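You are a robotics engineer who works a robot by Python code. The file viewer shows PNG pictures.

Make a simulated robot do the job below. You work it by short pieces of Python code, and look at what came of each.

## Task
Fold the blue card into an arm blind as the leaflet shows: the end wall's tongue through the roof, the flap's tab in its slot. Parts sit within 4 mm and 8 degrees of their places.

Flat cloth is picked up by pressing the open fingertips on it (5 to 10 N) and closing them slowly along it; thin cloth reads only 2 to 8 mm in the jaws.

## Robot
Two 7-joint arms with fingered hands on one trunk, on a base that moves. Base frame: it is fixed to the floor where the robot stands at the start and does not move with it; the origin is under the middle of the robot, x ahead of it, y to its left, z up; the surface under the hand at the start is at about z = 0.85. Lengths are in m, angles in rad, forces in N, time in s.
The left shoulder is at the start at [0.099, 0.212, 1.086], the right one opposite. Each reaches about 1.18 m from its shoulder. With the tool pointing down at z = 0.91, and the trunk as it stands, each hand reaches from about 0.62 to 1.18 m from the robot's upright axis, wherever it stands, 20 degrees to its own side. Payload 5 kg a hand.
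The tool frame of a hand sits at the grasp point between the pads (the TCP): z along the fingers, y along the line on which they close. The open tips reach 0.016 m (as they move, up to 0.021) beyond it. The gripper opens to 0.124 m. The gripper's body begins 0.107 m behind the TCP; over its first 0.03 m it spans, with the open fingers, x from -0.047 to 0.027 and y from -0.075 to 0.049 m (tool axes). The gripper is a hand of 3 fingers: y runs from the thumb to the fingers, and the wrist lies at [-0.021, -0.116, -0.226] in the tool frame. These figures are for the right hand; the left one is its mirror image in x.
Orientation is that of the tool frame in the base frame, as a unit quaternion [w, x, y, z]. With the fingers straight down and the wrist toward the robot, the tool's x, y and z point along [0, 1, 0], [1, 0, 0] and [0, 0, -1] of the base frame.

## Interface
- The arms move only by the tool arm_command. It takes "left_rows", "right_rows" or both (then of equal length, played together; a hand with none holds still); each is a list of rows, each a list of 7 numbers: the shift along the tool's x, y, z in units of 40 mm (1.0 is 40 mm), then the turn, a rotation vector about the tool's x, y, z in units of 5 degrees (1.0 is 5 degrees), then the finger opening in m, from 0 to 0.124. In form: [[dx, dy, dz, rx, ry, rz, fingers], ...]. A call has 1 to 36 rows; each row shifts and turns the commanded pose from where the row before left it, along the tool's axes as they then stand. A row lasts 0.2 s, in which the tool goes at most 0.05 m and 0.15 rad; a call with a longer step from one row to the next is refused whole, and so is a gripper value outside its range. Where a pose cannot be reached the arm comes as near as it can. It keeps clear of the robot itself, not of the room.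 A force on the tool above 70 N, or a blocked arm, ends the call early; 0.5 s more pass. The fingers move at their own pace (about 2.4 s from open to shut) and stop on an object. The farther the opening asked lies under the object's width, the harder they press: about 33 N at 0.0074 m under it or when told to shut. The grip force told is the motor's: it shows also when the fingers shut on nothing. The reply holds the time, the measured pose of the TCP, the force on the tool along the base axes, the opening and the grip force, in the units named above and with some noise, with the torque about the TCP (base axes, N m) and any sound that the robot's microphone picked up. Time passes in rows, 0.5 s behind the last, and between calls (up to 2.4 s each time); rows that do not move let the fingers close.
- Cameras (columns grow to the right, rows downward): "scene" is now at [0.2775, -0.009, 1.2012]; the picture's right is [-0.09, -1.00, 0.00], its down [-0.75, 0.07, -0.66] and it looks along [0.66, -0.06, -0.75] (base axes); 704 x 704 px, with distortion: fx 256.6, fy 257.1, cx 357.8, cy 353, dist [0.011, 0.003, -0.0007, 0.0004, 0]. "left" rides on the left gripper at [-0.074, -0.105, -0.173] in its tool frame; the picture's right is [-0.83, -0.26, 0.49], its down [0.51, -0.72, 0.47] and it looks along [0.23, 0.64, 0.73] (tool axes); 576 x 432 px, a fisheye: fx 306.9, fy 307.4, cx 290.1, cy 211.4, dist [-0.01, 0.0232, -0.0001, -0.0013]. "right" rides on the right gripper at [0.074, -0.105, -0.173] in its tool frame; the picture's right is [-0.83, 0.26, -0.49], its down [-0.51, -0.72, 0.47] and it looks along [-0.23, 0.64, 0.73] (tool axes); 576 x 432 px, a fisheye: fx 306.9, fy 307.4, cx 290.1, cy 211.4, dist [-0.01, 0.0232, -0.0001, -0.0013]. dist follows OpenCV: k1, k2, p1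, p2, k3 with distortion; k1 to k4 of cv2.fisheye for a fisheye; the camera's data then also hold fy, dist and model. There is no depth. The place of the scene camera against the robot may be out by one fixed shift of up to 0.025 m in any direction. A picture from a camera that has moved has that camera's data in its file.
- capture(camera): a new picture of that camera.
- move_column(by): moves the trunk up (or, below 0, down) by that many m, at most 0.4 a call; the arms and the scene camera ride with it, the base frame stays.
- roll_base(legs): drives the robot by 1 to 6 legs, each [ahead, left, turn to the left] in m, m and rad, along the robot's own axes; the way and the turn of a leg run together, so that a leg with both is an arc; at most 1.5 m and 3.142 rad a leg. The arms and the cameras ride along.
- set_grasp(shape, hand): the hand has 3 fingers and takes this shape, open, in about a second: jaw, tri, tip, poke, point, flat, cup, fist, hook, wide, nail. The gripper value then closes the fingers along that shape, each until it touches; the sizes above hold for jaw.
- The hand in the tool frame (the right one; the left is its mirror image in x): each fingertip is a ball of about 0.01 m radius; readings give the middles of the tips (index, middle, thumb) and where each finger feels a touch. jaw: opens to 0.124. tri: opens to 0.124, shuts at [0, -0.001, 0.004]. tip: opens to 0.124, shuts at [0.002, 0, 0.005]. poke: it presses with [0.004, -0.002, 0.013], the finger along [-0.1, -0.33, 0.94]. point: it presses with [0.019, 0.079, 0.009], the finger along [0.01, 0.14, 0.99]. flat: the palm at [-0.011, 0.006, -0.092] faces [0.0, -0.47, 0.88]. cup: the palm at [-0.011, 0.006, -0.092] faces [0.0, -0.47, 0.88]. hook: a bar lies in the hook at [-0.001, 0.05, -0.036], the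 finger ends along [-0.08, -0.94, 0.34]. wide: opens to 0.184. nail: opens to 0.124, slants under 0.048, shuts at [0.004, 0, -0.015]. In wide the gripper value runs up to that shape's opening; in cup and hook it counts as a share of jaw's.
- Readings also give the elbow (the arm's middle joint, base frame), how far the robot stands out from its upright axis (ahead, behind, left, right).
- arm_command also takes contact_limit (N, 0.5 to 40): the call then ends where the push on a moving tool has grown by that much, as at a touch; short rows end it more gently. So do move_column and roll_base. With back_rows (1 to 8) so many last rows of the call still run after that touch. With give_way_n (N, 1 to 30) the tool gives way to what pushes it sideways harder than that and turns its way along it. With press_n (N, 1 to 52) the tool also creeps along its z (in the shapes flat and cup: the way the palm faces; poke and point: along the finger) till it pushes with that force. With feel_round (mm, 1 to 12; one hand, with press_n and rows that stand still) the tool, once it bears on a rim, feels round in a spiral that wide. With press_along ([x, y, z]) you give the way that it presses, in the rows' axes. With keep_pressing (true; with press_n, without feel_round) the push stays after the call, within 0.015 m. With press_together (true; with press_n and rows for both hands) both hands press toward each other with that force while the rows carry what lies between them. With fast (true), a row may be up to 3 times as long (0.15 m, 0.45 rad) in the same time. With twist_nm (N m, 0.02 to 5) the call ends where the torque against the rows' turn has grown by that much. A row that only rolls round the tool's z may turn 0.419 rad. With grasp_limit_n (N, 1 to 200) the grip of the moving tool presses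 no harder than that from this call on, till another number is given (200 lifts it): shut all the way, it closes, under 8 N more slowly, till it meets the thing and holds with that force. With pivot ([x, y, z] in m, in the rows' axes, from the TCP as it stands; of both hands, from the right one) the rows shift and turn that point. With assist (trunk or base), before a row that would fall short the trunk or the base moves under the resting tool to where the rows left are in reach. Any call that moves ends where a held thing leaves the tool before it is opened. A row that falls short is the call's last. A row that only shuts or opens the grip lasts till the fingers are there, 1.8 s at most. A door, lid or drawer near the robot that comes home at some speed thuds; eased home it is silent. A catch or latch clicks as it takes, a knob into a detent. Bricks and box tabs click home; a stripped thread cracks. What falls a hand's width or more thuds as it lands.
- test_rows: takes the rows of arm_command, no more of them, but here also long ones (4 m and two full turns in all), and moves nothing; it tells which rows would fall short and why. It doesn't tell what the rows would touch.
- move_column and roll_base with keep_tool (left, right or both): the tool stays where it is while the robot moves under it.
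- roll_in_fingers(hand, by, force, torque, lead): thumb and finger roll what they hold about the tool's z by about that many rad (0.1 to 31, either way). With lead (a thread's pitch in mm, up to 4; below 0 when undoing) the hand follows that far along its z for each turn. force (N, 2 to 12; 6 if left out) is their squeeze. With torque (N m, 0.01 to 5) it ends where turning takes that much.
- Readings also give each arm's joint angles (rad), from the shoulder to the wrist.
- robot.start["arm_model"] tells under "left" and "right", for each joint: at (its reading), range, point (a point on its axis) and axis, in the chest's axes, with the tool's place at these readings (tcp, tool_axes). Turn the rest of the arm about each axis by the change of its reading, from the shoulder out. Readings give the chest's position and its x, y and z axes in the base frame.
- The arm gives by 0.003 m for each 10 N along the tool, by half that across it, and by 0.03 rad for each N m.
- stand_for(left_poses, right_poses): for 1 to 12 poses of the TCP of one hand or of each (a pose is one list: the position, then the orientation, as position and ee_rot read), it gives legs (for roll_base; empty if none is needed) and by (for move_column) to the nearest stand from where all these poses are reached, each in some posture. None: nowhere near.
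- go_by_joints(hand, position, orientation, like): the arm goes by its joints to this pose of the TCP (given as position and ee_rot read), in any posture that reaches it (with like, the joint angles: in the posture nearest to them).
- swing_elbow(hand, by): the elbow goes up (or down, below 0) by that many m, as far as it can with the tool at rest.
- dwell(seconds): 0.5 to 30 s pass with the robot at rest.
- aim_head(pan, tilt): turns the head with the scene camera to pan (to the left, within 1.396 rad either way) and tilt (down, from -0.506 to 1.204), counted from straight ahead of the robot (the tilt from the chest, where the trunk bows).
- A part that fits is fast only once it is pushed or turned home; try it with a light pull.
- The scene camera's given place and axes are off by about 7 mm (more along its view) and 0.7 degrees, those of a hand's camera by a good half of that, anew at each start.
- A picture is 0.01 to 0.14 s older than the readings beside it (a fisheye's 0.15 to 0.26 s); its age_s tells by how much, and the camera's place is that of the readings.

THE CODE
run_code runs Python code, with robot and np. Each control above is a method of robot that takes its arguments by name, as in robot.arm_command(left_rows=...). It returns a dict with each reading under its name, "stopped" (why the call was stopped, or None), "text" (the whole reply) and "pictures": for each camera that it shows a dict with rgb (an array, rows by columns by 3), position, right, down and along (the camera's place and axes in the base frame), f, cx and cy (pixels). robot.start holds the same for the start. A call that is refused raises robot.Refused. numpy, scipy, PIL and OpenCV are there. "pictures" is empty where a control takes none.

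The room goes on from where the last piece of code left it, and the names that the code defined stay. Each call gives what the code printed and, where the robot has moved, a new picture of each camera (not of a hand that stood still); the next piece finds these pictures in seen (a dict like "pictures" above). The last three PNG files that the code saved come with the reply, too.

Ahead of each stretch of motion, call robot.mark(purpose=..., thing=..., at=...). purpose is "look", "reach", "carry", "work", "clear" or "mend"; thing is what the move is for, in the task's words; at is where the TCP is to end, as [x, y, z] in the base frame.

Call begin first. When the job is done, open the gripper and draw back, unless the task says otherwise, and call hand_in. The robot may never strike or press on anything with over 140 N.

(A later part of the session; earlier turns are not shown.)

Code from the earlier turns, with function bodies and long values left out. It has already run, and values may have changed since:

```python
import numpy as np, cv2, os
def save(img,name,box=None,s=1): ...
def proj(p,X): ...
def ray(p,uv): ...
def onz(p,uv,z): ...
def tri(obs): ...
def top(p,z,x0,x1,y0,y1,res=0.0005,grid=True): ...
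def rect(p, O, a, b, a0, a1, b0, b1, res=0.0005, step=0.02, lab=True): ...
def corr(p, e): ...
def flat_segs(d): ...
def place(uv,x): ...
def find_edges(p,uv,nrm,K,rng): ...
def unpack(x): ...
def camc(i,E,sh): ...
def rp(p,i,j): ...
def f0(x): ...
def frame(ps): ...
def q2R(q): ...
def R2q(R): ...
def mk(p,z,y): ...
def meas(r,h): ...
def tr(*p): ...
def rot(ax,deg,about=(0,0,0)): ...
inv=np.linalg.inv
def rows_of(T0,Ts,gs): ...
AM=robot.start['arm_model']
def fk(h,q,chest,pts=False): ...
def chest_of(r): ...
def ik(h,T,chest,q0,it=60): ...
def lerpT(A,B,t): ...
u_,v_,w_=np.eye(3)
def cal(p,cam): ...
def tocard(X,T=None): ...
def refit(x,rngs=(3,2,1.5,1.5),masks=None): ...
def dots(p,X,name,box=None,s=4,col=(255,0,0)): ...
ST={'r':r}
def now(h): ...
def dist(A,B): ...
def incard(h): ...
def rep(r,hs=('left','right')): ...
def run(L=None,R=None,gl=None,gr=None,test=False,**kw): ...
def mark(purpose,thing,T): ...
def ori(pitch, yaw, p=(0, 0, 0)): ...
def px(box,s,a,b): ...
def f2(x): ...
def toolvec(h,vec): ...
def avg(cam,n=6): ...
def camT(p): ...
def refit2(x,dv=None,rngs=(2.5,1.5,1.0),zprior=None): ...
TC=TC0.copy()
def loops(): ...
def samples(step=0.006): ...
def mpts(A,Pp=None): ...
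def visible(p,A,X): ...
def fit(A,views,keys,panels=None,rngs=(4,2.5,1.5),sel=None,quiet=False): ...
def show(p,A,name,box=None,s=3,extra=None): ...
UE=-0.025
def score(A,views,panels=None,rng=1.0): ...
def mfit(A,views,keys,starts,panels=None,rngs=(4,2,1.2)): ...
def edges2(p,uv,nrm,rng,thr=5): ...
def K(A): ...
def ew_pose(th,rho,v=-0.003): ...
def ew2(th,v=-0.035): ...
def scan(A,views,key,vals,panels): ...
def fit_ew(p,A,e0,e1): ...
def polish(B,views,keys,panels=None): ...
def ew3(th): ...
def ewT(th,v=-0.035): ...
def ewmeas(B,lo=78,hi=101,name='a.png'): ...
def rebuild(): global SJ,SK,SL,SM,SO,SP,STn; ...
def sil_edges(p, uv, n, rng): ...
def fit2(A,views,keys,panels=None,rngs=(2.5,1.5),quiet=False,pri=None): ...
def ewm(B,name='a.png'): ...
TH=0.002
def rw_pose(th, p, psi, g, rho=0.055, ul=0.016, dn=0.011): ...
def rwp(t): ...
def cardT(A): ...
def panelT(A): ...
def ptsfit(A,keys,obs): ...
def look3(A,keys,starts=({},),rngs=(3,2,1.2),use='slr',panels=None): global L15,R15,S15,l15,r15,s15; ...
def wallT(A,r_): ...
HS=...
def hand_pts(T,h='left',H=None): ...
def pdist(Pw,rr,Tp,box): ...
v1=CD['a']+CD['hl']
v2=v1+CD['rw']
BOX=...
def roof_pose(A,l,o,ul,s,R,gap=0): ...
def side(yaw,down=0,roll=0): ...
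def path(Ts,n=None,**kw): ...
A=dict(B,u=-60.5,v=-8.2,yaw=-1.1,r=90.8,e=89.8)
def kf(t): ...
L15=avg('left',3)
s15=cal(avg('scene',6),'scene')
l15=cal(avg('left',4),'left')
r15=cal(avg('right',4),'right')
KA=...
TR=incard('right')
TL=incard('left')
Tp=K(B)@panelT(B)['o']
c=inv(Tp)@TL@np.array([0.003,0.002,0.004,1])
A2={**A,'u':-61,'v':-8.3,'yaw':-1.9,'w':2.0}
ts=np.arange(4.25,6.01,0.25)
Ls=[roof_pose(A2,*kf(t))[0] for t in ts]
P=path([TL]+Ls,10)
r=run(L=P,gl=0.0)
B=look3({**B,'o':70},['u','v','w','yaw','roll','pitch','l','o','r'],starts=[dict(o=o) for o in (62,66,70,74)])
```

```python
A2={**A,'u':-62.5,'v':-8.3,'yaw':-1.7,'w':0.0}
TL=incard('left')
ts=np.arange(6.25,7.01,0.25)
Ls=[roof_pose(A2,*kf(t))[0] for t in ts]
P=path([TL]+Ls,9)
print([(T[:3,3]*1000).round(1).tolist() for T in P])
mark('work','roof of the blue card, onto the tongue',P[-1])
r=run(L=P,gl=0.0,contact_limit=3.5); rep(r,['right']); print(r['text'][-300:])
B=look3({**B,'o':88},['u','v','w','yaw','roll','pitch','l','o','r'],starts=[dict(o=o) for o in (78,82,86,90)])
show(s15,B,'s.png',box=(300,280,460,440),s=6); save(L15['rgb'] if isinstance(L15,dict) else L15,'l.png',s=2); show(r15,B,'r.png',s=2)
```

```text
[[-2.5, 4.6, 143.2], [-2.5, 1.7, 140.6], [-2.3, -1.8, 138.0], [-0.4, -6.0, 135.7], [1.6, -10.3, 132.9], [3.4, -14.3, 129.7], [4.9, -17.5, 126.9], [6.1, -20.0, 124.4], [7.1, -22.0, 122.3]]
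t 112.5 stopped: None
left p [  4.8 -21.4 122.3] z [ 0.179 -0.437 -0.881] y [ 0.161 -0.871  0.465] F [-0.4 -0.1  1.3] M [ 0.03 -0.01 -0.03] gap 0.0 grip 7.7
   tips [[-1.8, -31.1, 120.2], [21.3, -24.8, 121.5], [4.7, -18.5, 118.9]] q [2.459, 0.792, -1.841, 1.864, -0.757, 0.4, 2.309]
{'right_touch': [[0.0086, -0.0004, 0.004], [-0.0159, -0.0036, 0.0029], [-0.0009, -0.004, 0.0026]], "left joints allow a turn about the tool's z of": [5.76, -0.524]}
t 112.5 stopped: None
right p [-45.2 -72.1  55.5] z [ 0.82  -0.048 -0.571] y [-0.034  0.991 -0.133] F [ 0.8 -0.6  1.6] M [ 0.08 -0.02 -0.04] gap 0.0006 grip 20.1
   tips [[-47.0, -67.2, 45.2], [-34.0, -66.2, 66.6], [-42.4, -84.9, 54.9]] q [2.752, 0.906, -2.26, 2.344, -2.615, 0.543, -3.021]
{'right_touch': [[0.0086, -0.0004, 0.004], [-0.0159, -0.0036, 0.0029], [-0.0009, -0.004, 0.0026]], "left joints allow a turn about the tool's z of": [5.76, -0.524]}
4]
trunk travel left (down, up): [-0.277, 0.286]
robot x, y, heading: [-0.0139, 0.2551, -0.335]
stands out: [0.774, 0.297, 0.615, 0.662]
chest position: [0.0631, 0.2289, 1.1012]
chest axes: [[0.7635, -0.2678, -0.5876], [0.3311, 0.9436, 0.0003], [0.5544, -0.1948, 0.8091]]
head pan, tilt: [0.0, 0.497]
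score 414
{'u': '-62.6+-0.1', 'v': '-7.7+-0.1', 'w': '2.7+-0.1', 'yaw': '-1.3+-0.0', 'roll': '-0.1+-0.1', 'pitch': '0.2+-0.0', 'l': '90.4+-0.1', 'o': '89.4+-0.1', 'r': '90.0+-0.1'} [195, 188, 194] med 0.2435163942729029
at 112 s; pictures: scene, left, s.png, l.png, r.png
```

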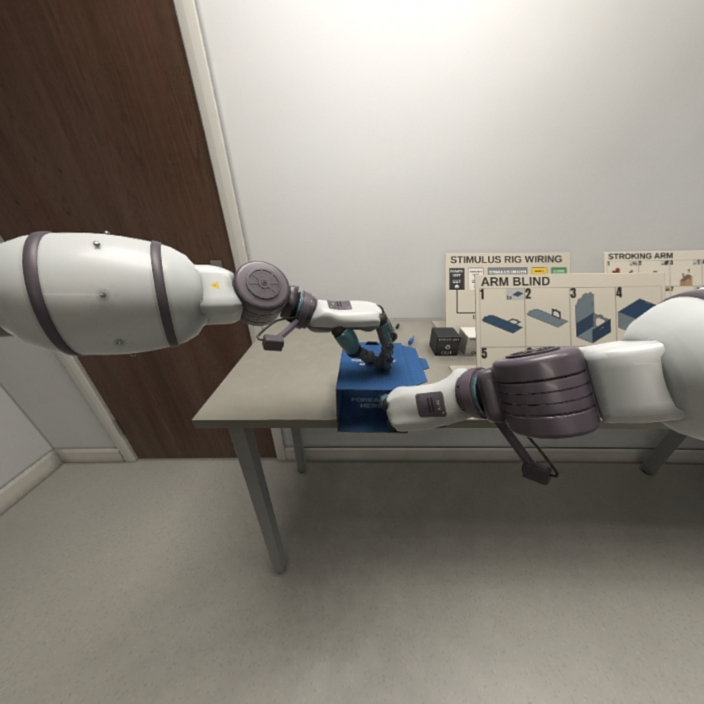

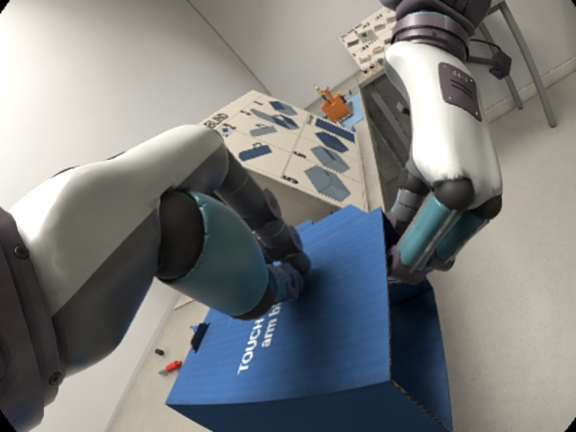

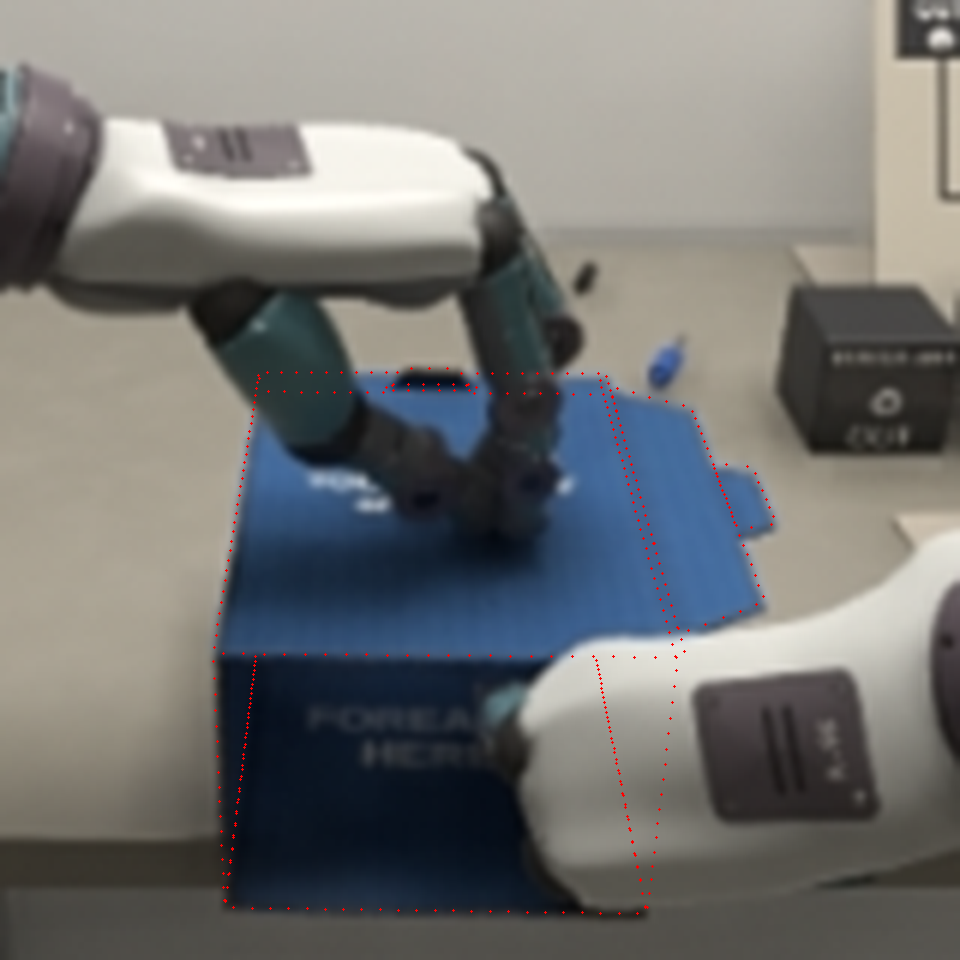

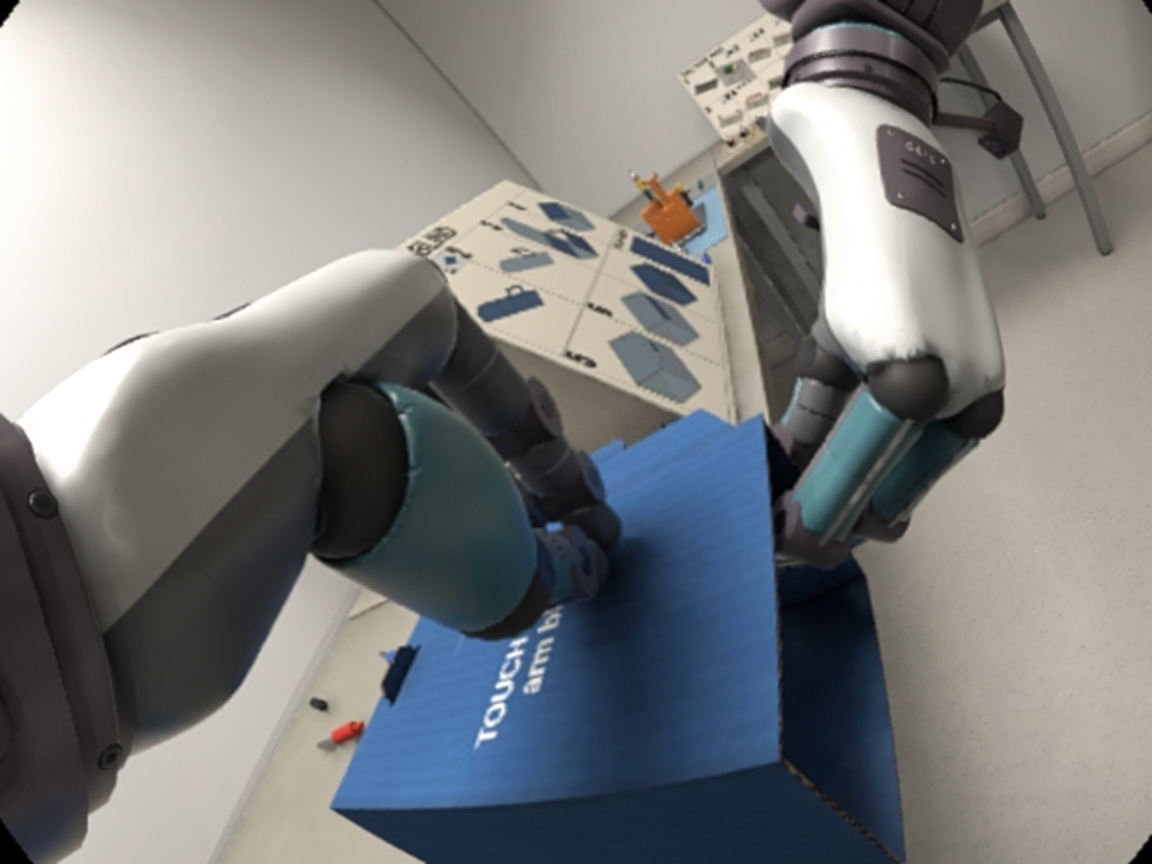

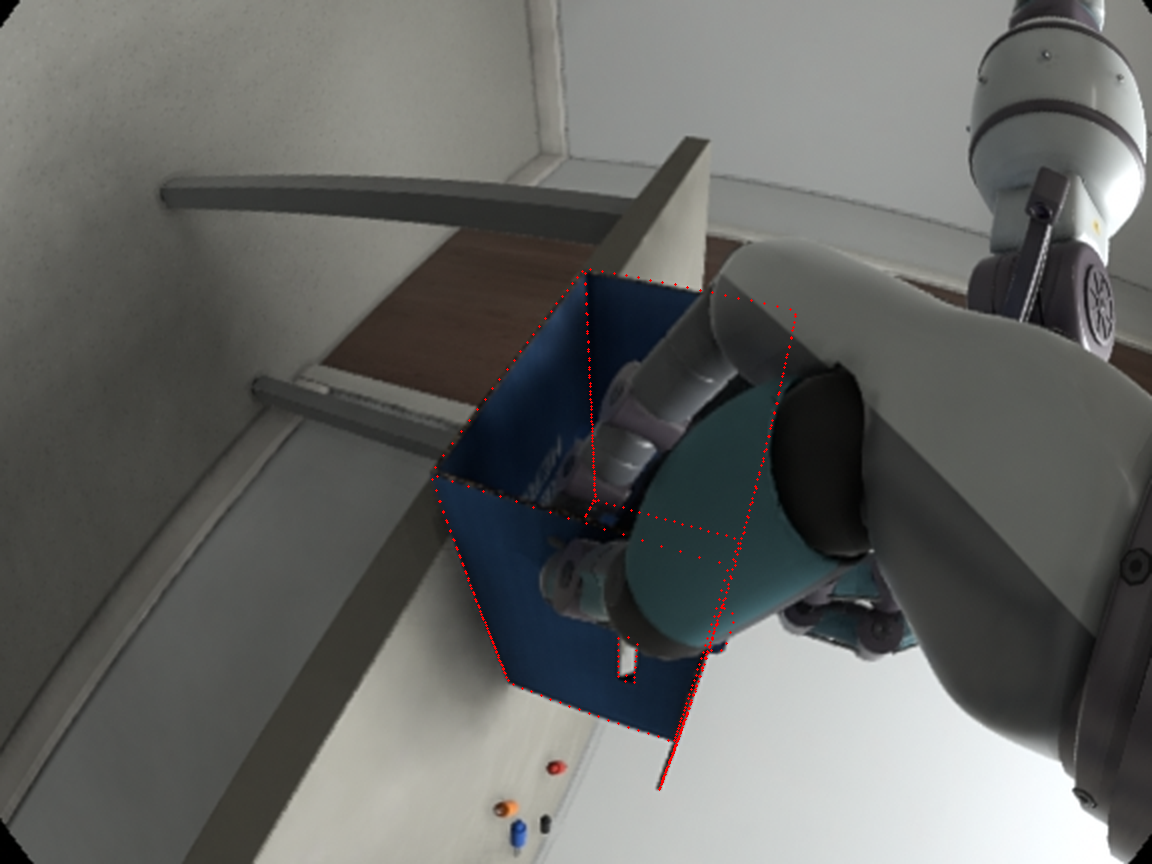

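```python
print([l for l in ST['r']['text'].split('\n') if 'sound' in l.lower() or 'click' in l.lower()])
def sim2(W,mu,ratio,dx,dz,Rb=0.0105,My=0.035,Kc=700.,N=2400,f0=0,t0=0,trace=False):
    # W: (n,m,2) waypoints, per-case parameter arrays (n,)
    n=len(W); L1,L2=0.0299,0.0135; ye=np.radians(48); fr=np.radians(7)
    kf_=My/ye*np.ones(n); kt=kf_/ratio
    f=np.full(n,np.radians(f0),float); t=np.full(n,np.radians(t0),float); fp=f.copy(); tp=t.copy(); ft=np.zeros(n)
    m=W.shape[1]-1; off=np.stack([dx,dz],1); cprev=W[:,0]+off; tr_=[]; tmax=t.copy(); fmax=f.copy()
    for i in range(N):
        s=min(i/(N*0.93),1)*m; j=min(int(s),m-1); c=W[:,j]+(W[:,j+1]-W[:,j])*(s-j)+off
        e1=np.stack([np.cos(f),-np.sin(f)],1); H=L1*e1; e2=np.stack([np.cos(f+t),-np.sin(f+t)],1)
        p1=e1*np.clip((c*e1).sum(1),0,L1)[:,None]; p2=H+e2*np.clip(((c-H)*e2).sum(1),0,L2)[:,None]
        d1=np.linalg.norm(c-p1,axis=1); d2=np.linalg.norm(c-p2,axis=1); on=d2<d1-1e-9
        p=np.where(on[:,None],p2,p1); d=np.minimum(d1,d2); nn=(p-c)/d[:,None]; tt=np.stack([-nn[:,1],nn[:,0]],1)
        p=p-0.001*nn
        Fn=np.maximum(0,Rb+0.001-d)*Kc
        ft=np.clip(ft+Kc*((c-cprev)*tt).sum(1),-mu*Fn,mu*Fn); cprev=c
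        F=Fn[:,None]*nn+ft[:,None]*tt
        Jf=np.stack([p[:,1],-p[:,0]],1); Jt=np.stack([(p-H)[:,1],-(p-H)[:,0]],1)*on[:,None]
        Mf=(Jf*F).sum(1)-kf_*(f-fp); Mt=(Jt*F).sum(1)-kt*(t-tp)
        dz_=lambda M,a: np.sign(M)*np.maximum(np.abs(M)-a,0)
        df=0.45*dz_(Mf,kf_*fr)/(Kc*0.045**2+kf_); dt=0.45*dz_(Mt,kt*fr)/(Kc*0.015**2+kt)
        ft-=Kc*((Jf*tt).sum(1)*df+(Jt*tt).sum(1)*dt)
        f+=df;t+=dt; fp=np.clip(fp,f-ye,f+ye); tp=np.clip(tp,t-ye,t+ye); tmax=np.maximum(tmax,t); fmax=np.maximum(fmax,f)
        if trace and i%(N//24)==0: tr_.append([*(c[0]*1000),np.degrees(f[0]),np.degrees(t[0]),Fn[0],ft[0],on[0],((p-H)*e2).sum(1)[0]*1000])
    return (np.degrees(f),np.degrees(t),np.degrees(tmax),np.degrees(fmax))+((np.array(tr_),) if trace else ())
import itertools,time
cases=np.array(list(itertools.product([0.5,1.2],[2.8,4.2],[-0.002,0.002],[-0.002,0.002])))
rng=np.random.default_rng(0)
def evalW(Ws,N=1600):
    n=len(Ws); W=np.repeat(Ws,len(cases),0); C=np.tile(cases,(n,1))
    f,t,tm,fm=sim2(W,*C.T,N=N); return f.reshape(n,-1),t.reshape(n,-1),fm.reshape(n,-1)
mean=np.array([[43,13],[45,-5],[44,-20],[38,-20],[33,-12]])/1000.; sd=np.ones_like(mean)*0.005; sd[0,1]=0
t0=time.time()
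for it in range(6):
    Ws=mean+sd*rng.standard_normal((150,*mean.shape)); f,t,fm=evalW(Ws)
    cost=np.sqrt(((t-130)**2).mean(1))+0.1*np.abs(f).mean(1); o=np.argsort(cost)[:18]; mean=Ws[o].mean(0); sd=Ws[o].std(0)*1.1
    print(it,cost[o[0]].round(1),(Ws[o[0]]*1000).round(0).tolist(),round(time.time()-t0))
f,t,fm=evalW(mean[None],4000); print((mean*1000).round(1).tolist()); print(np.c_[cases,f[0],t[0],fm[0]].round(3))
```

```text
[]
0 47.1 [[44.0, 13.0], [44.0, -8.0], [43.0, -24.0], [26.0, -26.0], [35.0, -4.0]] 2
1 34.9 [[44.0, 13.0], [45.0, -11.0], [46.0, -21.0], [32.0, -27.0], [29.0, -14.0]] 4
2 33.8 [[44.0, 13.0], [44.0, 7.0], [43.0, -24.0], [26.0, -28.0], [31.0, -14.0]] 6
3 34.0 [[45.0, 13.0], [53.0, 2.0], [47.0, -18.0], [27.0, -25.0], [31.0, -12.0]] 8
4 14.1 [[40.0, 13.0], [45.0, 2.0], [45.0, -22.0], [28.0, -29.0], [33.0, -8.0]] 10
5 17.0 [[38.0, 13.0], [49.0, 3.0], [43.0, -25.0], [27.0, -29.0], [32.0, -6.0]] 12
[[44.1, 13.0], [44.7, 1.9], [45.2, -22.2], [28.1, -27.0], [32.4, -10.5]]
[[  0.5     2.8    -0.002  -0.002   0.485 135.571  37.8  ]
 [  0.5     2.8    -0.002   0.002  35.554   5.737  56.001]
 [  0.5     2.8     0.002  -0.002  -4.526 116.46   27.171]
 [  0.5     2.8     0.002   0.002  -3.202 120.252  30.103]
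 [  0.5     4.2    -0.002  -0.002  -2.916 137.22   31.088]
 [  0.5     4.2    -0.002   0.002 -13.975 140.263  30.262]
 [  0.5     4.2     0.002  -0.002 -14.823 113.945  19.883]
 [  0.5     4.2     0.002   0.002  -8.931 124.886  23.32 ]
 [  1.2     2.8    -0.002  -0.002   4.023 137.517  39.061]
 [  1.2     2.8    -0.002   0.002  -2.729 146.624  33.35 ]
 [  1.2     2.8     0.002  -0.002  -3.238 116.103  28.579]
 [  1.2     2.8     0.002   0.002  -5.585 121.021  26.885]
 [  1.2     4.2    -0.002  -0.002   4.068 145.109  37.836]
 [  1.2     4.2    -0.002   0.002  -4.711 151.478  33.985]
 [  1.2     4.2     0.002  -0.002  -5.258 119.037  26.008]
 [  1.2     4.2     0.002   0.002  -5.99  125.743  25.928]]
at 112 s; pictures: none, as the robot has not moved
```

```python
cases=np.array(list(itertools.product([0.4,1.2],[2.6,4.2],[-0.0025,0.0025],[-0.002,0.002])))
mean=np.array([[45,13],[46,-5],[45,-21],[36,-26],[30,-20],[31,-11]])/1000.; sd=np.ones_like(mean)*0.003; sd[0,1]=0
for it in range(9):
    Ws=mean+sd*rng.standard_normal((150,*mean.shape)); f,t,fm=evalW(Ws,2000)
    ln=np.linalg.norm(np.diff(Ws,axis=1),axis=2).sum(1)
    cost=np.sqrt(((t-130)**2).mean(1))+0.15*fm.max(1)+ln*80; o=np.argsort(cost)[:18]; mean=Ws[o].mean(0); sd=Ws[o].std(0)*1.15
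print(cost[o[0]]); f,t,fm=evalW(mean[None],5000); print((mean*1000).round(1).tolist()); print(np.c_[cases,f[0],t[0],fm[0]].round(3))
WT=mean.copy()
print(sim2(WT[None],*np.array([[0.9,3.85,0,0]]).T,N=6000,trace=True)[-1].round(1))
```

```text
66.2121380150819
[[46.2, 13.0], [40.7, -7.3], [44.3, -23.4], [30.4, -26.4], [34.3, -21.1], [32.1, -16.1]]
[[  0.4     2.6    -0.002  -0.002  46.273  12.851  48.099]
 [  0.4     2.6    -0.002   0.002  43.568   6.283  52.366]
 [  0.4     2.6     0.002  -0.002   4.433 105.02   26.852]
 [  0.4     2.6     0.002   0.002  36.126  15.707  40.876]
 [  0.4     4.2    -0.002  -0.002   7.817 128.726  31.159]
 [  0.4     4.2    -0.002   0.002   0.335 137.423  30.122]
 [  0.4     4.2     0.002  -0.002   7.      7.     22.456]
 [  0.4     4.2     0.002   0.002   3.624 114.061  22.694]
 [  1.2     2.6    -0.002  -0.002  15.968 122.874  38.118]
 [  1.2     2.6    -0.002   0.002  42.605   4.677  42.744]
 [  1.2     2.6     0.002  -0.002   6.442 103.509  28.016]
 [  1.2     2.6     0.002   0.002   4.628 108.327  26.724]
 [  1.2     4.2    -0.002  -0.002  15.952 132.677  36.384]
 [  1.2     4.2    -0.002   0.002   7.422 146.887  33.191]
 [  1.2     4.2     0.002  -0.002   3.626 108.091  24.302]
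 [  1.2     4.2     0.002   0.002   3.832 114.005  23.029]]
[[ 46.2  13.    0.    0.    0.    0.    1.   13.7]
 [ 45.    8.4   2.1   4.7   0.2  -0.2   1.   13.5]
 [ 43.8   3.9   6.7   9.8   0.3  -0.3   1.   11.4]
 [ 42.5  -0.7  12.   14.3   0.5  -0.4   1.    9.5]
 [ 41.3  -5.2  18.   17.2   0.6  -0.2   1.    8.2]
 [ 41.2  -9.3  23.1  17.9   0.5   0.4   1.    8.7]
 [ 42.  -12.9  25.3  21.4   0.5   0.4   1.   10.3]
 [ 42.8 -16.4  26.6  25.6   0.5   0.4   1.   12.2]
 [ 43.6 -20.   27.3  29.6   0.5   0.4   1.   13.6]
 [ 44.1 -23.4  27.3  32.1   0.5   0.3   1.   13.8]
 [ 41.  -24.1  27.3  44.    0.8  -0.2   1.   13.6]
 [ 37.9 -24.8  27.3  57.2   0.9  -0.4   1.   12.1]
 [ 34.7 -25.5  27.3  72.1   1.1  -0.    1.   10.2]
 [ 31.6 -26.1  28.6  85.9   1.2   0.4   1.    8.6]
 [ 30.9 -25.7  28.8  90.8   1.3   0.2   1.    7.4]
 [ 31.8 -24.5  26.4  90.9   1.3   0.1   1.    7.7]
 [ 32.7 -23.3  23.8  91.7   1.3   0.1   1.    7.9]
 [ 33.5 -22.1  21.2  92.2   1.3   0.    1.    8.1]
 [ 34.2 -20.9  18.8  93.1   1.3  -0.    1.    8.3]
 [ 33.7 -19.8  16.7  99.9   1.4   0.1   1.    7.7]
 [ 33.2 -18.7  14.7 106.6   1.4   0.2   1.    7.2]
 [ 32.8 -17.6  12.7 113.2   1.5   0.4   1.    6.8]
 [ 32.3 -16.4  10.7 119.7   1.6   0.6   1.    6.4]
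 [ 32.1 -16.1  10.  121.9   1.6   0.6   1.    6.3]]
at 112 s; pictures: none, as the robot has not moved
```

```python
TL=incard('left'); TR=incard('right')
mark('work','roof of the blue card, held down',TL)
r=run(L=[TL]*7,gl=0.0,press_n=8,press_along=toolvec('left',-w_),keep_pressing=True); rep(r,['right'])
```

```text
t 114.3 stopped: None
left p [  6.6 -21.5 121.8] z [ 0.181 -0.439 -0.88 ] y [ 0.16  -0.87   0.467] F [0.3 2.8 8.6] M [0.01 0.   0.01] gap 0.0 grip 8.2
   tips [[0.0, -31.2, 119.7], [23.2, -24.9, 121.1], [7.2, -19.2, 118.6]] q [2.457, 0.792, -1.843, 1.866, -0.759, 0.394, 2.309]
{'left_mean force': [-0.07, 1.56, 6.58], 'left_still pressing with': 8, 'left_touch': [None, None, [-0.001, -0.0011, 0.008]], 'right_mean force': [0.35, -1.15, 0.22], 'right_touch': [[0.0095, -0.0007, 0.0042], [-0.0149, -0.0041, 0.0026], [-0.001, -0.0037, 0.0037]], "left joints allow a turn about the tool's z of": [5.934, -0.524]}
t 114.3 stopped: None
right p [-45.2 -71.9  55.5] z [ 0.82  -0.048 -0.571] y [-0.034  0.991 -0.133] F [ 0.5 -0.9  0.4] M [ 0.1  -0.07 -0.02] gap 0.0006 grip 19.8
   tips [[-47.1, -67.0, 45.2], [-34.1, -66.1, 66.6], [-42.5, -84.7, 54.9]] q [2.751, 0.908, -2.262, 2.344, -2.615, 0.543, -3.021]
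{'left_mean force': [-0.07, 1.56, 6.58], 'left_still pressing with': 8, 'left_touch': [None, None, [-0.001, -0.0011, 0.008]], 'right_mean force': [0.35, -1.15, 0.22], 'right_touch': [[0.0095, -0.0007, 0.0042], [-0.0149, -0.0041, 0.0026], [-0.001, -0.0037, 0.0037]], "left joints allow a turn about the tool's z of": [5.934, -0.524]}
at 114 s; pictures: scene
```

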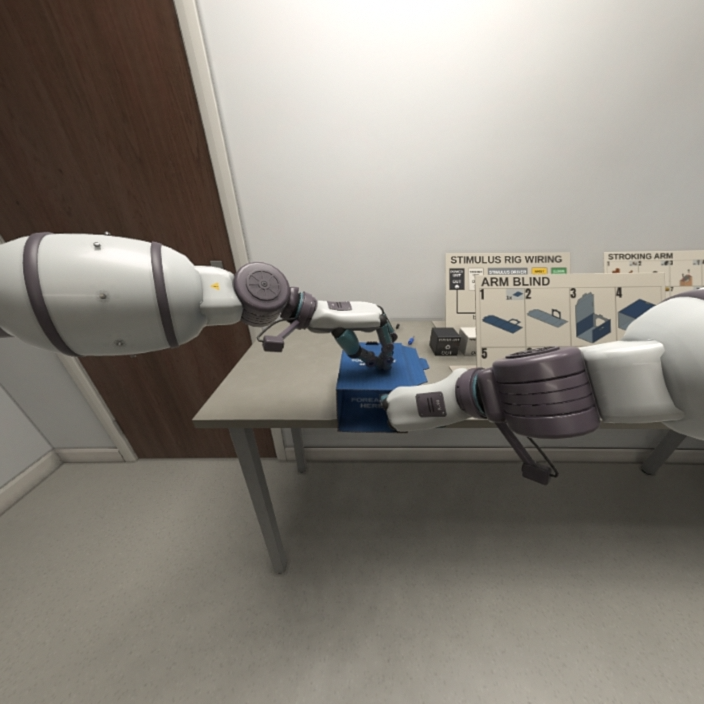

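```python
TR=incard('right')
mark('clear','right side wall of the blue card',TR)
r=run(R=[TR]*3,gr=[0.008,0.016,0.022]); rep(r,['left'])
B=look3({**B,'o':90},['u','v','w','yaw','roll','pitch','l','o','r','f'],starts=[dict(r=a) for a in (90,85,80)])
show(s15,B,'s.png',box=(300,280,460,440),s=6); show(r15,B,'r.png',s=2)
```

```text
t 116.2 stopped: None
right p [-45.  -71.9  54.8] z [ 0.818 -0.047 -0.573] y [-0.038  0.99  -0.135] F [ 1.   0.  -0.4] M [-0.    0.01 -0.03] gap 0.0222 grip 0.0
   tips [[-47.1, -53.3, 41.2], [-32.9, -50.8, 62.9], [-42.1, -93.5, 56.6]] q [2.754, 0.904, -2.264, 2.344, -2.611, 0.543, -3.023]
{'left_mean force': [-0.12, 1.71, 7.78], 'left_still pressing with': 8, 'right_mean force': [0.0, -0.58, -0.07], "right joints allow a turn about the tool's z of": [0.349, 0.0]}
t 116.2 stopped: None
left p [  6.9 -21.7 121.9] z [ 0.179 -0.439 -0.88 ] y [ 0.161 -0.87   0.466] F [-1.4  1.7  7.7] M [ 0.01 -0.01  0.02] gap 0.0 grip 7.8
   tips [[0.3, -31.5, 119.8], [23.4, -25.1, 121.1], [7.5, -19.5, 118.7]] q [2.457, 0.792, -1.841, 1.864, -0.759, 0.396, 2.307]
{'left_mean force': [-0.12, 1.71, 7.78], 'left_still pressing with': 8, 'right_mean force': [0.0, -0.58, -0.07], "right joints allow a turn about the tool's z of": [0.349, 0.0]}
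score 430
{'u': '-63.4+-0.1', 'v': '-8.2+-0.1', 'w': '3.3+-0.1', 'yaw': '-1.5+-0.0', 'roll': '-0.5+-0.1', 'pitch': '0.1+-0.0', 'l': '91.0+-0.1', 'o': '89.7+-0.1', 'r': '90.5+-0.2', 'f': '-0.4+-0.4'} [200, 183, 173] med 0.2133697102307268
at 116 s; pictures: scene, right, s.png, r.png
```

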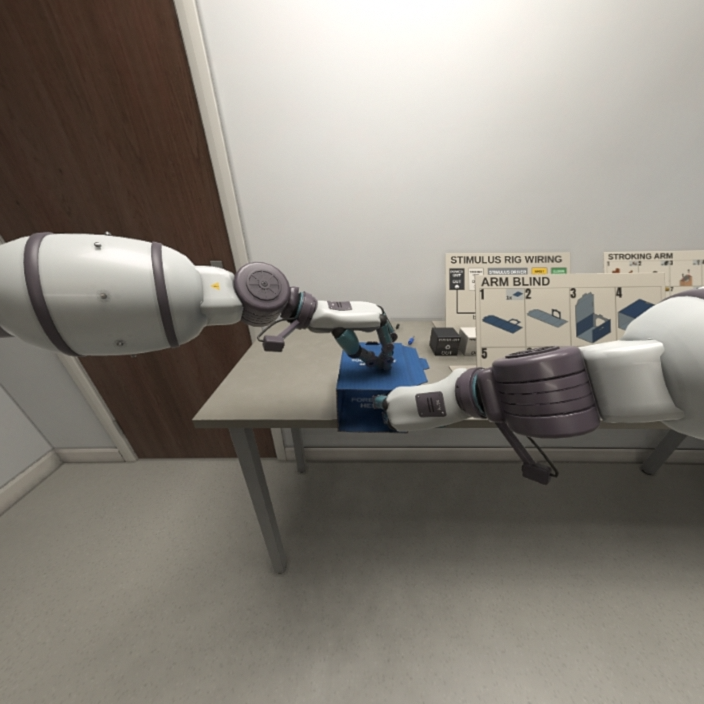

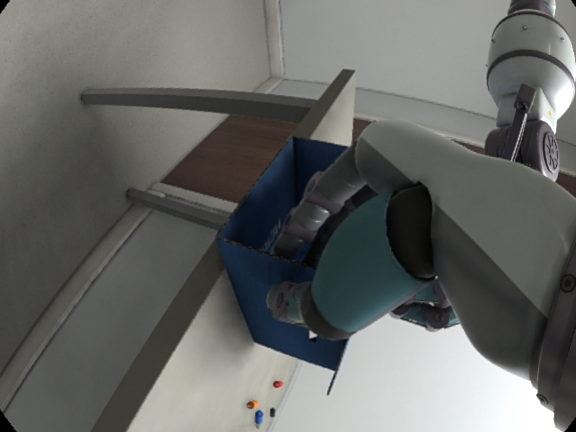

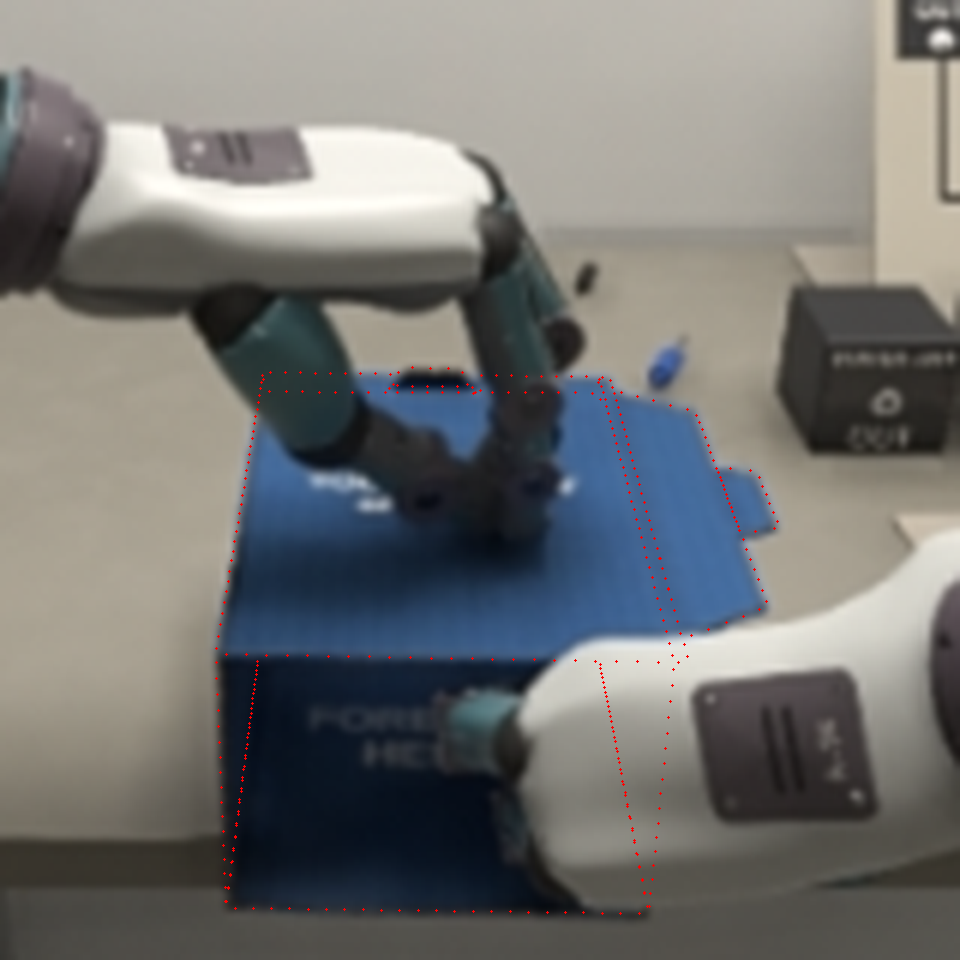

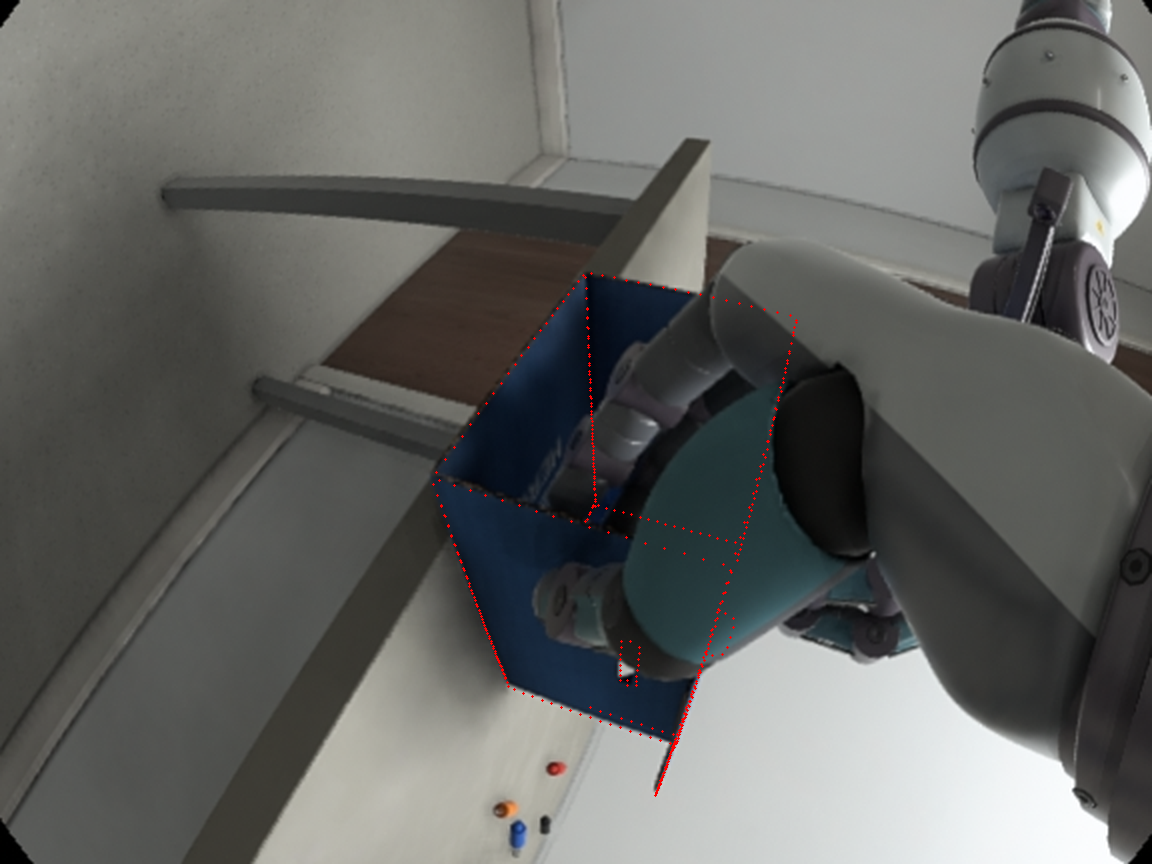

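```python
print(np.array(AM['right']['range']).round(2).tolist())
ch=chest_of(ST['r']); q0=np.array(ST['r']['right_joint angles'])
def rori(yaw,down,roll):
    # right hand: z yawed left, pitched down; roll 0: y to the left, 90: y up
    y_,d_=np.radians([yaw,down]); z=np.array([np.cos(y_)*np.cos(d_),np.sin(y_)*np.cos(d_),-np.sin(d_)]); l=np.array([-np.sin(y_),np.cos(y_),0]); up=np.cross(z,l)
    y=np.cos(np.radians(roll))*l+np.sin(np.radians(roll))*up
    return np.stack([np.cross(y,z),y,z],1)
def thumbT(p,R,g=0.08):
    T=np.eye(4);T[:3,:3]=R;T[:3,3]=np.array(p)-R@np.array([0,-(g/2+0.0105),0.003]);return T
TR=incard('right'); pt=np.array([0.03,-0.125,0.10])
def track(Ts,q=q0):
    worst=0
    for T in Ts:
        q,e=ik('right',TC@T,ch,q,25); worst=max(worst,e)
    return q,worst
for yaw,down,roll in [(30,10,90),(30,15,70),(25,15,45),(30,15,20),(40,15,0),(20,30,90),(45,20,90),(30,0,90)]:
    T=thumbT(pt,rori(yaw,down,roll)); P=path([TR,tr(-0.05,0,0.01)@TR if True else 0,T])
    q,e=track(P); print((yaw,down,roll),q.round(2),round(e,4),end=' '); run(R=P,gr=0.08,test=True)
```

```text
[[-1.15, 2.97], [-0.4, 2.57], [-2.57, 2.57], [0.03, 2.51], [-2.86, 2.86], [-2.01, 2.01], [-3.0, 3.0]]
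(30, 10, 90) [ 0.89  0.56 -0.22  2.14 -2.74  0.12 -2.83] 0.0183 ['every row is in reach']
(30, 15, 70) [ 1.06  0.85 -0.46  2.13 -2.75  0.05 -2.86] 0.0183 ['every row is in reach']
(25, 15, 45) [ 1.31  1.03 -0.76  2.14 -2.86  0.02 -2.99] 0.0183 ['every row is in reach']
(30, 15, 20) [ 2.01  1.17 -1.53  2.09 -2.86 -0.21 -3.  ] 0.0385 ['right hand would fall short: row 7, 8 (row 7: joint 5, 7 at its end (1 is at the shoulder); short by 0.023 m and 0.122 rad; another posture of the arm reaches the last pose; with assist the robot looks for a place from which the rows are in reach)']
(40, 15, 0) [ 2.5   1.1  -2.08  1.99 -2.86 -0.5  -3.  ] 0.1024 ['right hand would fall short: row 7, 8, 9, 10, 11 (row 7: joint 5, 7 at its end (1 is at the shoulder); short by 0.009 m and 0.105 rad; another posture of the arm reaches the last pose; with assist the robot looks for a place from which the rows are in reach)']
(20, 30, 90) [ 1.03  0.54 -0.27  2.24 -2.86  0.73 -2.69] 0.0182 ['every row is in reach']
(45, 20, 90) [ 1.21  0.97 -0.61  2.05 -2.5  -0.04 -2.63] 0.0185 ['every row is in reach']
(30, 0, 90) [ 0.84  0.51 -0.22  2.09 -2.73 -0.11 -2.9 ] 0.0184 ['every row is in reach']
at 116 s; pictures: scene
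```

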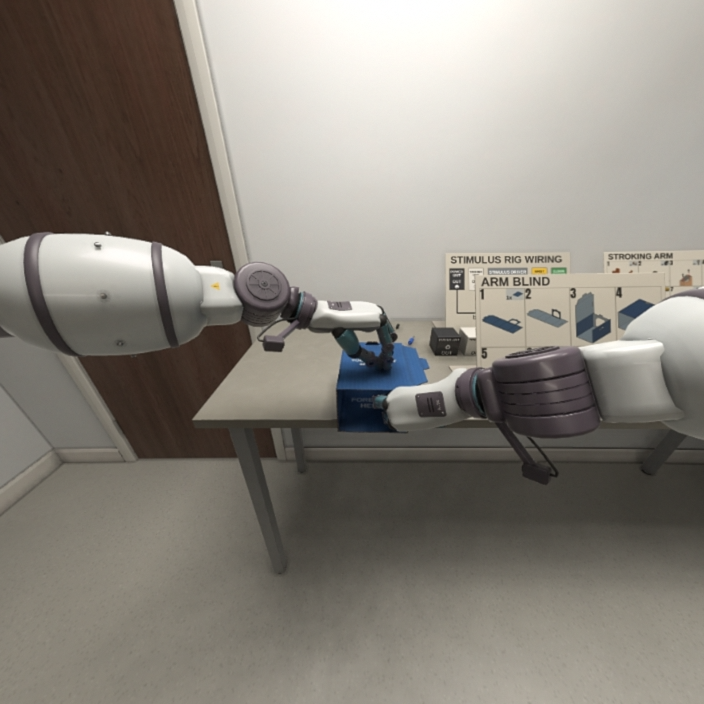

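```python
HO=HS.copy(); HO[[0,3],1]=0.071; HO[[1,4],1]=0.072; HO[[2,5],1]=-0.072; HO[[6,7],1]=0.076; HO[[8,9],1]=0.076; HO[[10,11],1]=0.058; HO[14,1]=-0.068; HO[15,1]=-0.06
def HG(g): a=min(1,(g+0.005)/0.129); return HS*(1-a)+HO*a
def leafd(Pw,rr):
    Tl=mk((0,-0.24,0),np.array([-0.866,0,0.5]),np.array([0,-1.,0])); Y=(Pw-Tl[:3,3])@Tl[:3,:3]
    e=Tl[:3,0]@np.array([0.5,0,0.866]); Q=Y.copy(); Q[:,0]=np.clip(Y[:,0]*np.sign(e),0,0.30)*np.sign(e); Q[:,1]=np.clip(Y[:,1],0,0.6); Q[:,2]=0
    return np.linalg.norm(Y-Q,axis=1)-rr
def tabled(Pw,rr):
    Q=Pw.copy(); Q[:,0]=np.maximum(Q[:,0],UE); Q[:,2]=np.clip(Q[:,2],-0.03,-0.002); return np.linalg.norm(Pw-Q,axis=1)-rr
def chk(P,gs,Bm,step=1):
    PT=panelT(Bm); a,ra=hand_pts(incard('left')); q=np.array(ST['r']['right_joint angles'])
    if np.isscalar(gs): gs=[gs]*len(P)
    for i,(T,g) in enumerate(zip(P,gs)):
        b,rb=hand_pts(T,'right',HG(g)); q,e=ik('right',TC@T,ch,q,25); el=(inv(TC)@np.r_[fk('right',q,ch,True)[1][3],1])[:3]
        if i%step==0 or i==len(P)-1: print(i,(T[:3,3]*1000).round(0),{k:int(1000*pdist(b,rb,K(Bm)@PT[k],BOX[k]).min()) for k in 'broft'},'hand',int(1000*(np.linalg.norm(a[:,None]-b[None],axis=2)-ra[:,None]-rb[None]).min()),'leaf',int(1000*leafd(b,rb).min()),'table',int(1000*tabled(b,rb).min()),q.round(1),round(e,3),el.round(2))
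B1={**B,'w':1.5,'roll':0,'pitch':0,'l':90.5,'o':89.7,'f':0,'t':0}
FH=(K(B1)@panelT(B1)['f']@np.array([0.097,v2,-TH/2,1]))[:3]; print('flap hinge',FH)
G=0.07; RT=rori(30,10,88)
k1=tr(-0.052,-0.004,0.004)@TR; k1[:3,:3]=rori(2,31,8)
k2=thumbT((-0.088,-0.135,0.075),rori(16,22,45),0.05); k3=thumbT((-0.025,-0.136,0.122),rori(27,13,80),G); k4=thumbT((FH[0]-0.006,FH[1]-0.045,FH[2]+0.021),RT,G)
P=path([TR,k1,k2,k3,k4],18); gs=np.interp(np.arange(len(P)),[0,4,12],[0.024,0.028,G]).tolist()
chk(P,gs,B1); run(R=P,gr=gs,test=True)
```

```text
flap hinge [ 0.0317 -0.0811  0.1041]
0 [-61. -72.  55.] {'b': 30, 'r': 6, 'o': 14, 'f': 29, 't': 73} hand 56 leaf 154 table 44 [ 2.6  1.  -2.1  2.4 -2.7  0.6 -3. ] 0.011 [-0.36 -0.58  0.34]
1 [-77. -73.  56.] {'b': 34, 'r': 9, 'o': 20, 'f': 37, 't': 86} hand 66 leaf 160 table 56 [ 2.5  1.1 -2.   2.4 -2.7  0.6 -3. ] 0.008 [-0.38 -0.6   0.3 ]
2 [-91. -74.  57.] {'b': 40, 'r': 14, 'o': 26, 'f': 41, 't': 98} hand 76 leaf 166 table 68 [ 2.4  1.1 -1.9  2.5 -2.8  0.7 -3. ] 0.0 [-0.39 -0.61  0.27]
3 [-97. -76.  59.] {'b': 46, 'r': 16, 'o': 27, 'f': 41, 't': 102} hand 80 leaf 167 table 75 [ 2.2  1.2 -1.7  2.5 -2.9  0.7 -3. ] 0.0 [-0.41 -0.62  0.23]
4 [-97. -79.  62.] {'b': 50, 'r': 13, 'o': 22, 'f': 36, 't': 99} hand 78 leaf 165 table 76 [ 1.9  1.2 -1.5  2.5 -2.9  0.6 -3. ] 0.015 [-0.43 -0.63  0.18]
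5 [-96. -84.  67.] {'b': 57, 'r': 10, 'o': 16, 'f': 30, 't': 94} hand 76 leaf 160 table 77 [ 1.6  1.2 -1.2  2.5 -2.9  0.6 -3. ] 0.025 [-0.46 -0.63  0.13]
6 [-95. -92.  75.] {'b': 67, 'r': 5, 'o': 9, 'f': 23, 't': 88} hand 74 leaf 154 table 79 [ 1.3  1.2 -0.9  2.5 -2.9  0.5 -3. ] 0.031 [-0.49 -0.63  0.09]
7 [ -93. -100.   84.] {'b': 75, 'r': 3, 'o': 3, 'f': 17, 't': 83} hand 73 leaf 149 table 82 [ 1.1  1.1 -0.6  2.5 -2.9  0.4 -3. ] 0.03 [-0.52 -0.62  0.05]
8 [ -90. -107.   94.] {'b': 83, 'r': 10, 'o': 9, 'f': 19, 't': 79} hand 71 leaf 145 table 84 [ 0.9  1.1 -0.5  2.5 -2.9  0.4 -3. ] 0.023 [-0.54 -0.61  0.01]
9 [ -86. -111.  105.] {'b': 89, 'r': 14, 'o': 12, 'f': 24, 't': 77} hand 69 leaf 142 table 88 [ 0.8  1.  -0.3  2.5 -2.9  0.3 -3. ] 0.012 [-0.55 -0.6  -0.02]
10 [ -79. -116.  120.] {'b': 97, 'r': 31, 'o': 29, 'f': 33, 't': 77} hand 62 leaf 139 table 92 [ 0.8  0.9 -0.3  2.4 -2.9  0.3 -3. ] 0.004 [-0.56 -0.58 -0.05]
11 [ -69. -120.  135.] {'b': 105, 'r': 51, 'o': 48, 'f': 26, 't': 66} hand 50 leaf 136 table 98 [ 0.8  0.9 -0.2  2.4 -2.9  0.3 -2.9] 0.0 [-0.56 -0.56 -0.07]
12 [ -56. -123.  148.] {'b': 113, 'r': 54, 'o': 51, 'f': 22, 't': 54} hand 45 leaf 132 table 102 [ 0.8  0.8 -0.2  2.4 -2.8  0.3 -2.9] 0.0 [-0.55 -0.54 -0.09]
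13 [ -43. -125.  158.] {'b': 119, 'r': 53, 'o': 50, 'f': 21, 't': 42} hand 45 leaf 128 table 108 [ 0.8  0.8 -0.2  2.4 -2.8  0.2 -2.9] 0.0 [-0.54 -0.52 -0.1 ]
14 [ -30. -126.  164.] {'b': 123, 'r': 52, 'o': 49, 'f': 21, 't': 31} hand 48 leaf 124 table 112 [ 0.8  0.7 -0.2  2.3 -2.8  0.2 -2.9] 0.0 [-0.53 -0.51 -0.11]
15 [ -16. -126.  167.] {'b': 123, 'r': 49, 'o': 46, 'f': 19, 't': 20} hand 50 leaf 120 table 113 [ 0.8  0.7 -0.2  2.3 -2.8  0.2 -2.8] 0.0 [-0.52 -0.49 -0.12]
16 [   6. -124.  169.] {'b': 123, 'r': 45, 'o': 42, 'f': 17, 't': 10} hand 54 leaf 112 table 114 [ 0.9  0.6 -0.2  2.2 -2.8  0.2 -2.8] 0.0 [-0.51 -0.48 -0.13]
17 [  29. -122.  170.] {'b': 122, 'r': 41, 'o': 38, 'f': 14, 't': 9} hand 59 leaf 104 table 113 [ 0.9  0.6 -0.2  2.2 -2.7  0.1 -2.8] 0.0 [-0.49 -0.46 -0.14]
['right hand would fall short: row 6 (row 6: joint 4, 5, 7 at its end (1 is at the shoulder); short by 0.006 m and 0.105 rad; another posture of the arm reaches the last pose; with assist the robot looks for a place from which the rows are in reach)']
at 116 s; pictures: scene
```

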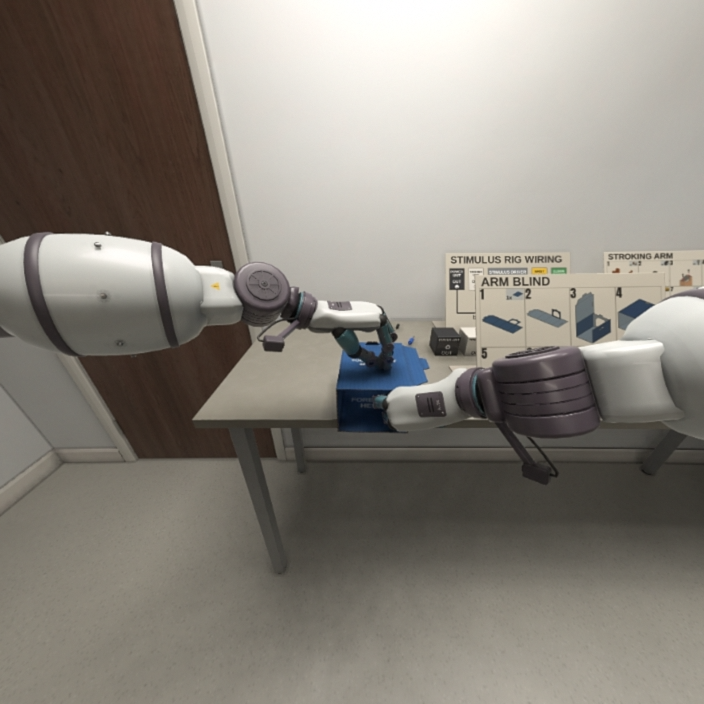

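```python
PT1=panelT(B1); KB1=K(B1)
def clear(P,gs):
    out=[]
    Pf=[lerpT(a,b,s) for a,b in zip([TR]+P,P) for s in (0.5,1)]; gf=np.repeat(gs,2)
    for T,g in list(zip(Pf,gf))[3:-3]:
        b,rb=hand_pts(T,'right',HG(g)); out.append(min(pdist(b,rb,KB1@PT1[k],BOX[k]).min() for k in 'broft'))
    return min(out)
res=[]
for (y1,d1,r1),(y2,d2,r2),p2 in itertools.product([(2,34,8),(8,34,15),(6,38,12)],[(22,32,45),(26,34,55),(20,36,40),(30,28,60)],[(-0.088,-0.15,0.055),(-0.085,-0.17,0.07)]):
    k1=tr(-0.050,-0.004,0.0)@TR; k1[:3,:3]=rori(y1,d1,r1)
    k2=thumbT(p2,rori(y2,d2,r2),0.04); k3=thumbT((-0.025,-0.15,0.115),rori(31,18,80),G)
    P=path([TR,k1,k2,k3,k4],18); gs=np.interp(np.arange(len(P)),[0,5,13],[0.024,0.028,G]).tolist()
    q,e=track(P); res.append((clear(P,gs),e,(y1,d1,r1),(y2,d2,r2),p2,P,gs))
for x in sorted(res,key=lambda x:x[1]-x[0])[:6]:
    print(round(x[0],4),round(x[1],4),x[2:5],end=' '); run(R=x[5],gr=x[6],test=True)
```

```text
0.0047 0.0106 ((8, 34, 15), (30, 28, 60), (-0.085, -0.17, 0.07)) ['every row is in reach']
0.0047 0.0107 ((8, 34, 15), (22, 32, 45), (-0.088, -0.15, 0.055)) ['every row is in reach']
0.0046 0.0107 ((8, 34, 15), (22, 32, 45), (-0.085, -0.17, 0.07)) ['every row is in reach']
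0.0046 0.0108 ((6, 38, 12), (20, 36, 40), (-0.085, -0.17, 0.07)) ['every row is in reach']
0.0043 0.0106 ((2, 34, 8), (30, 28, 60), (-0.085, -0.17, 0.07)) ['every row is in reach']
0.0044 0.0107 ((8, 34, 15), (20, 36, 40), (-0.085, -0.17, 0.07)) ['every row is in reach']
at 116 s; pictures: scene
```

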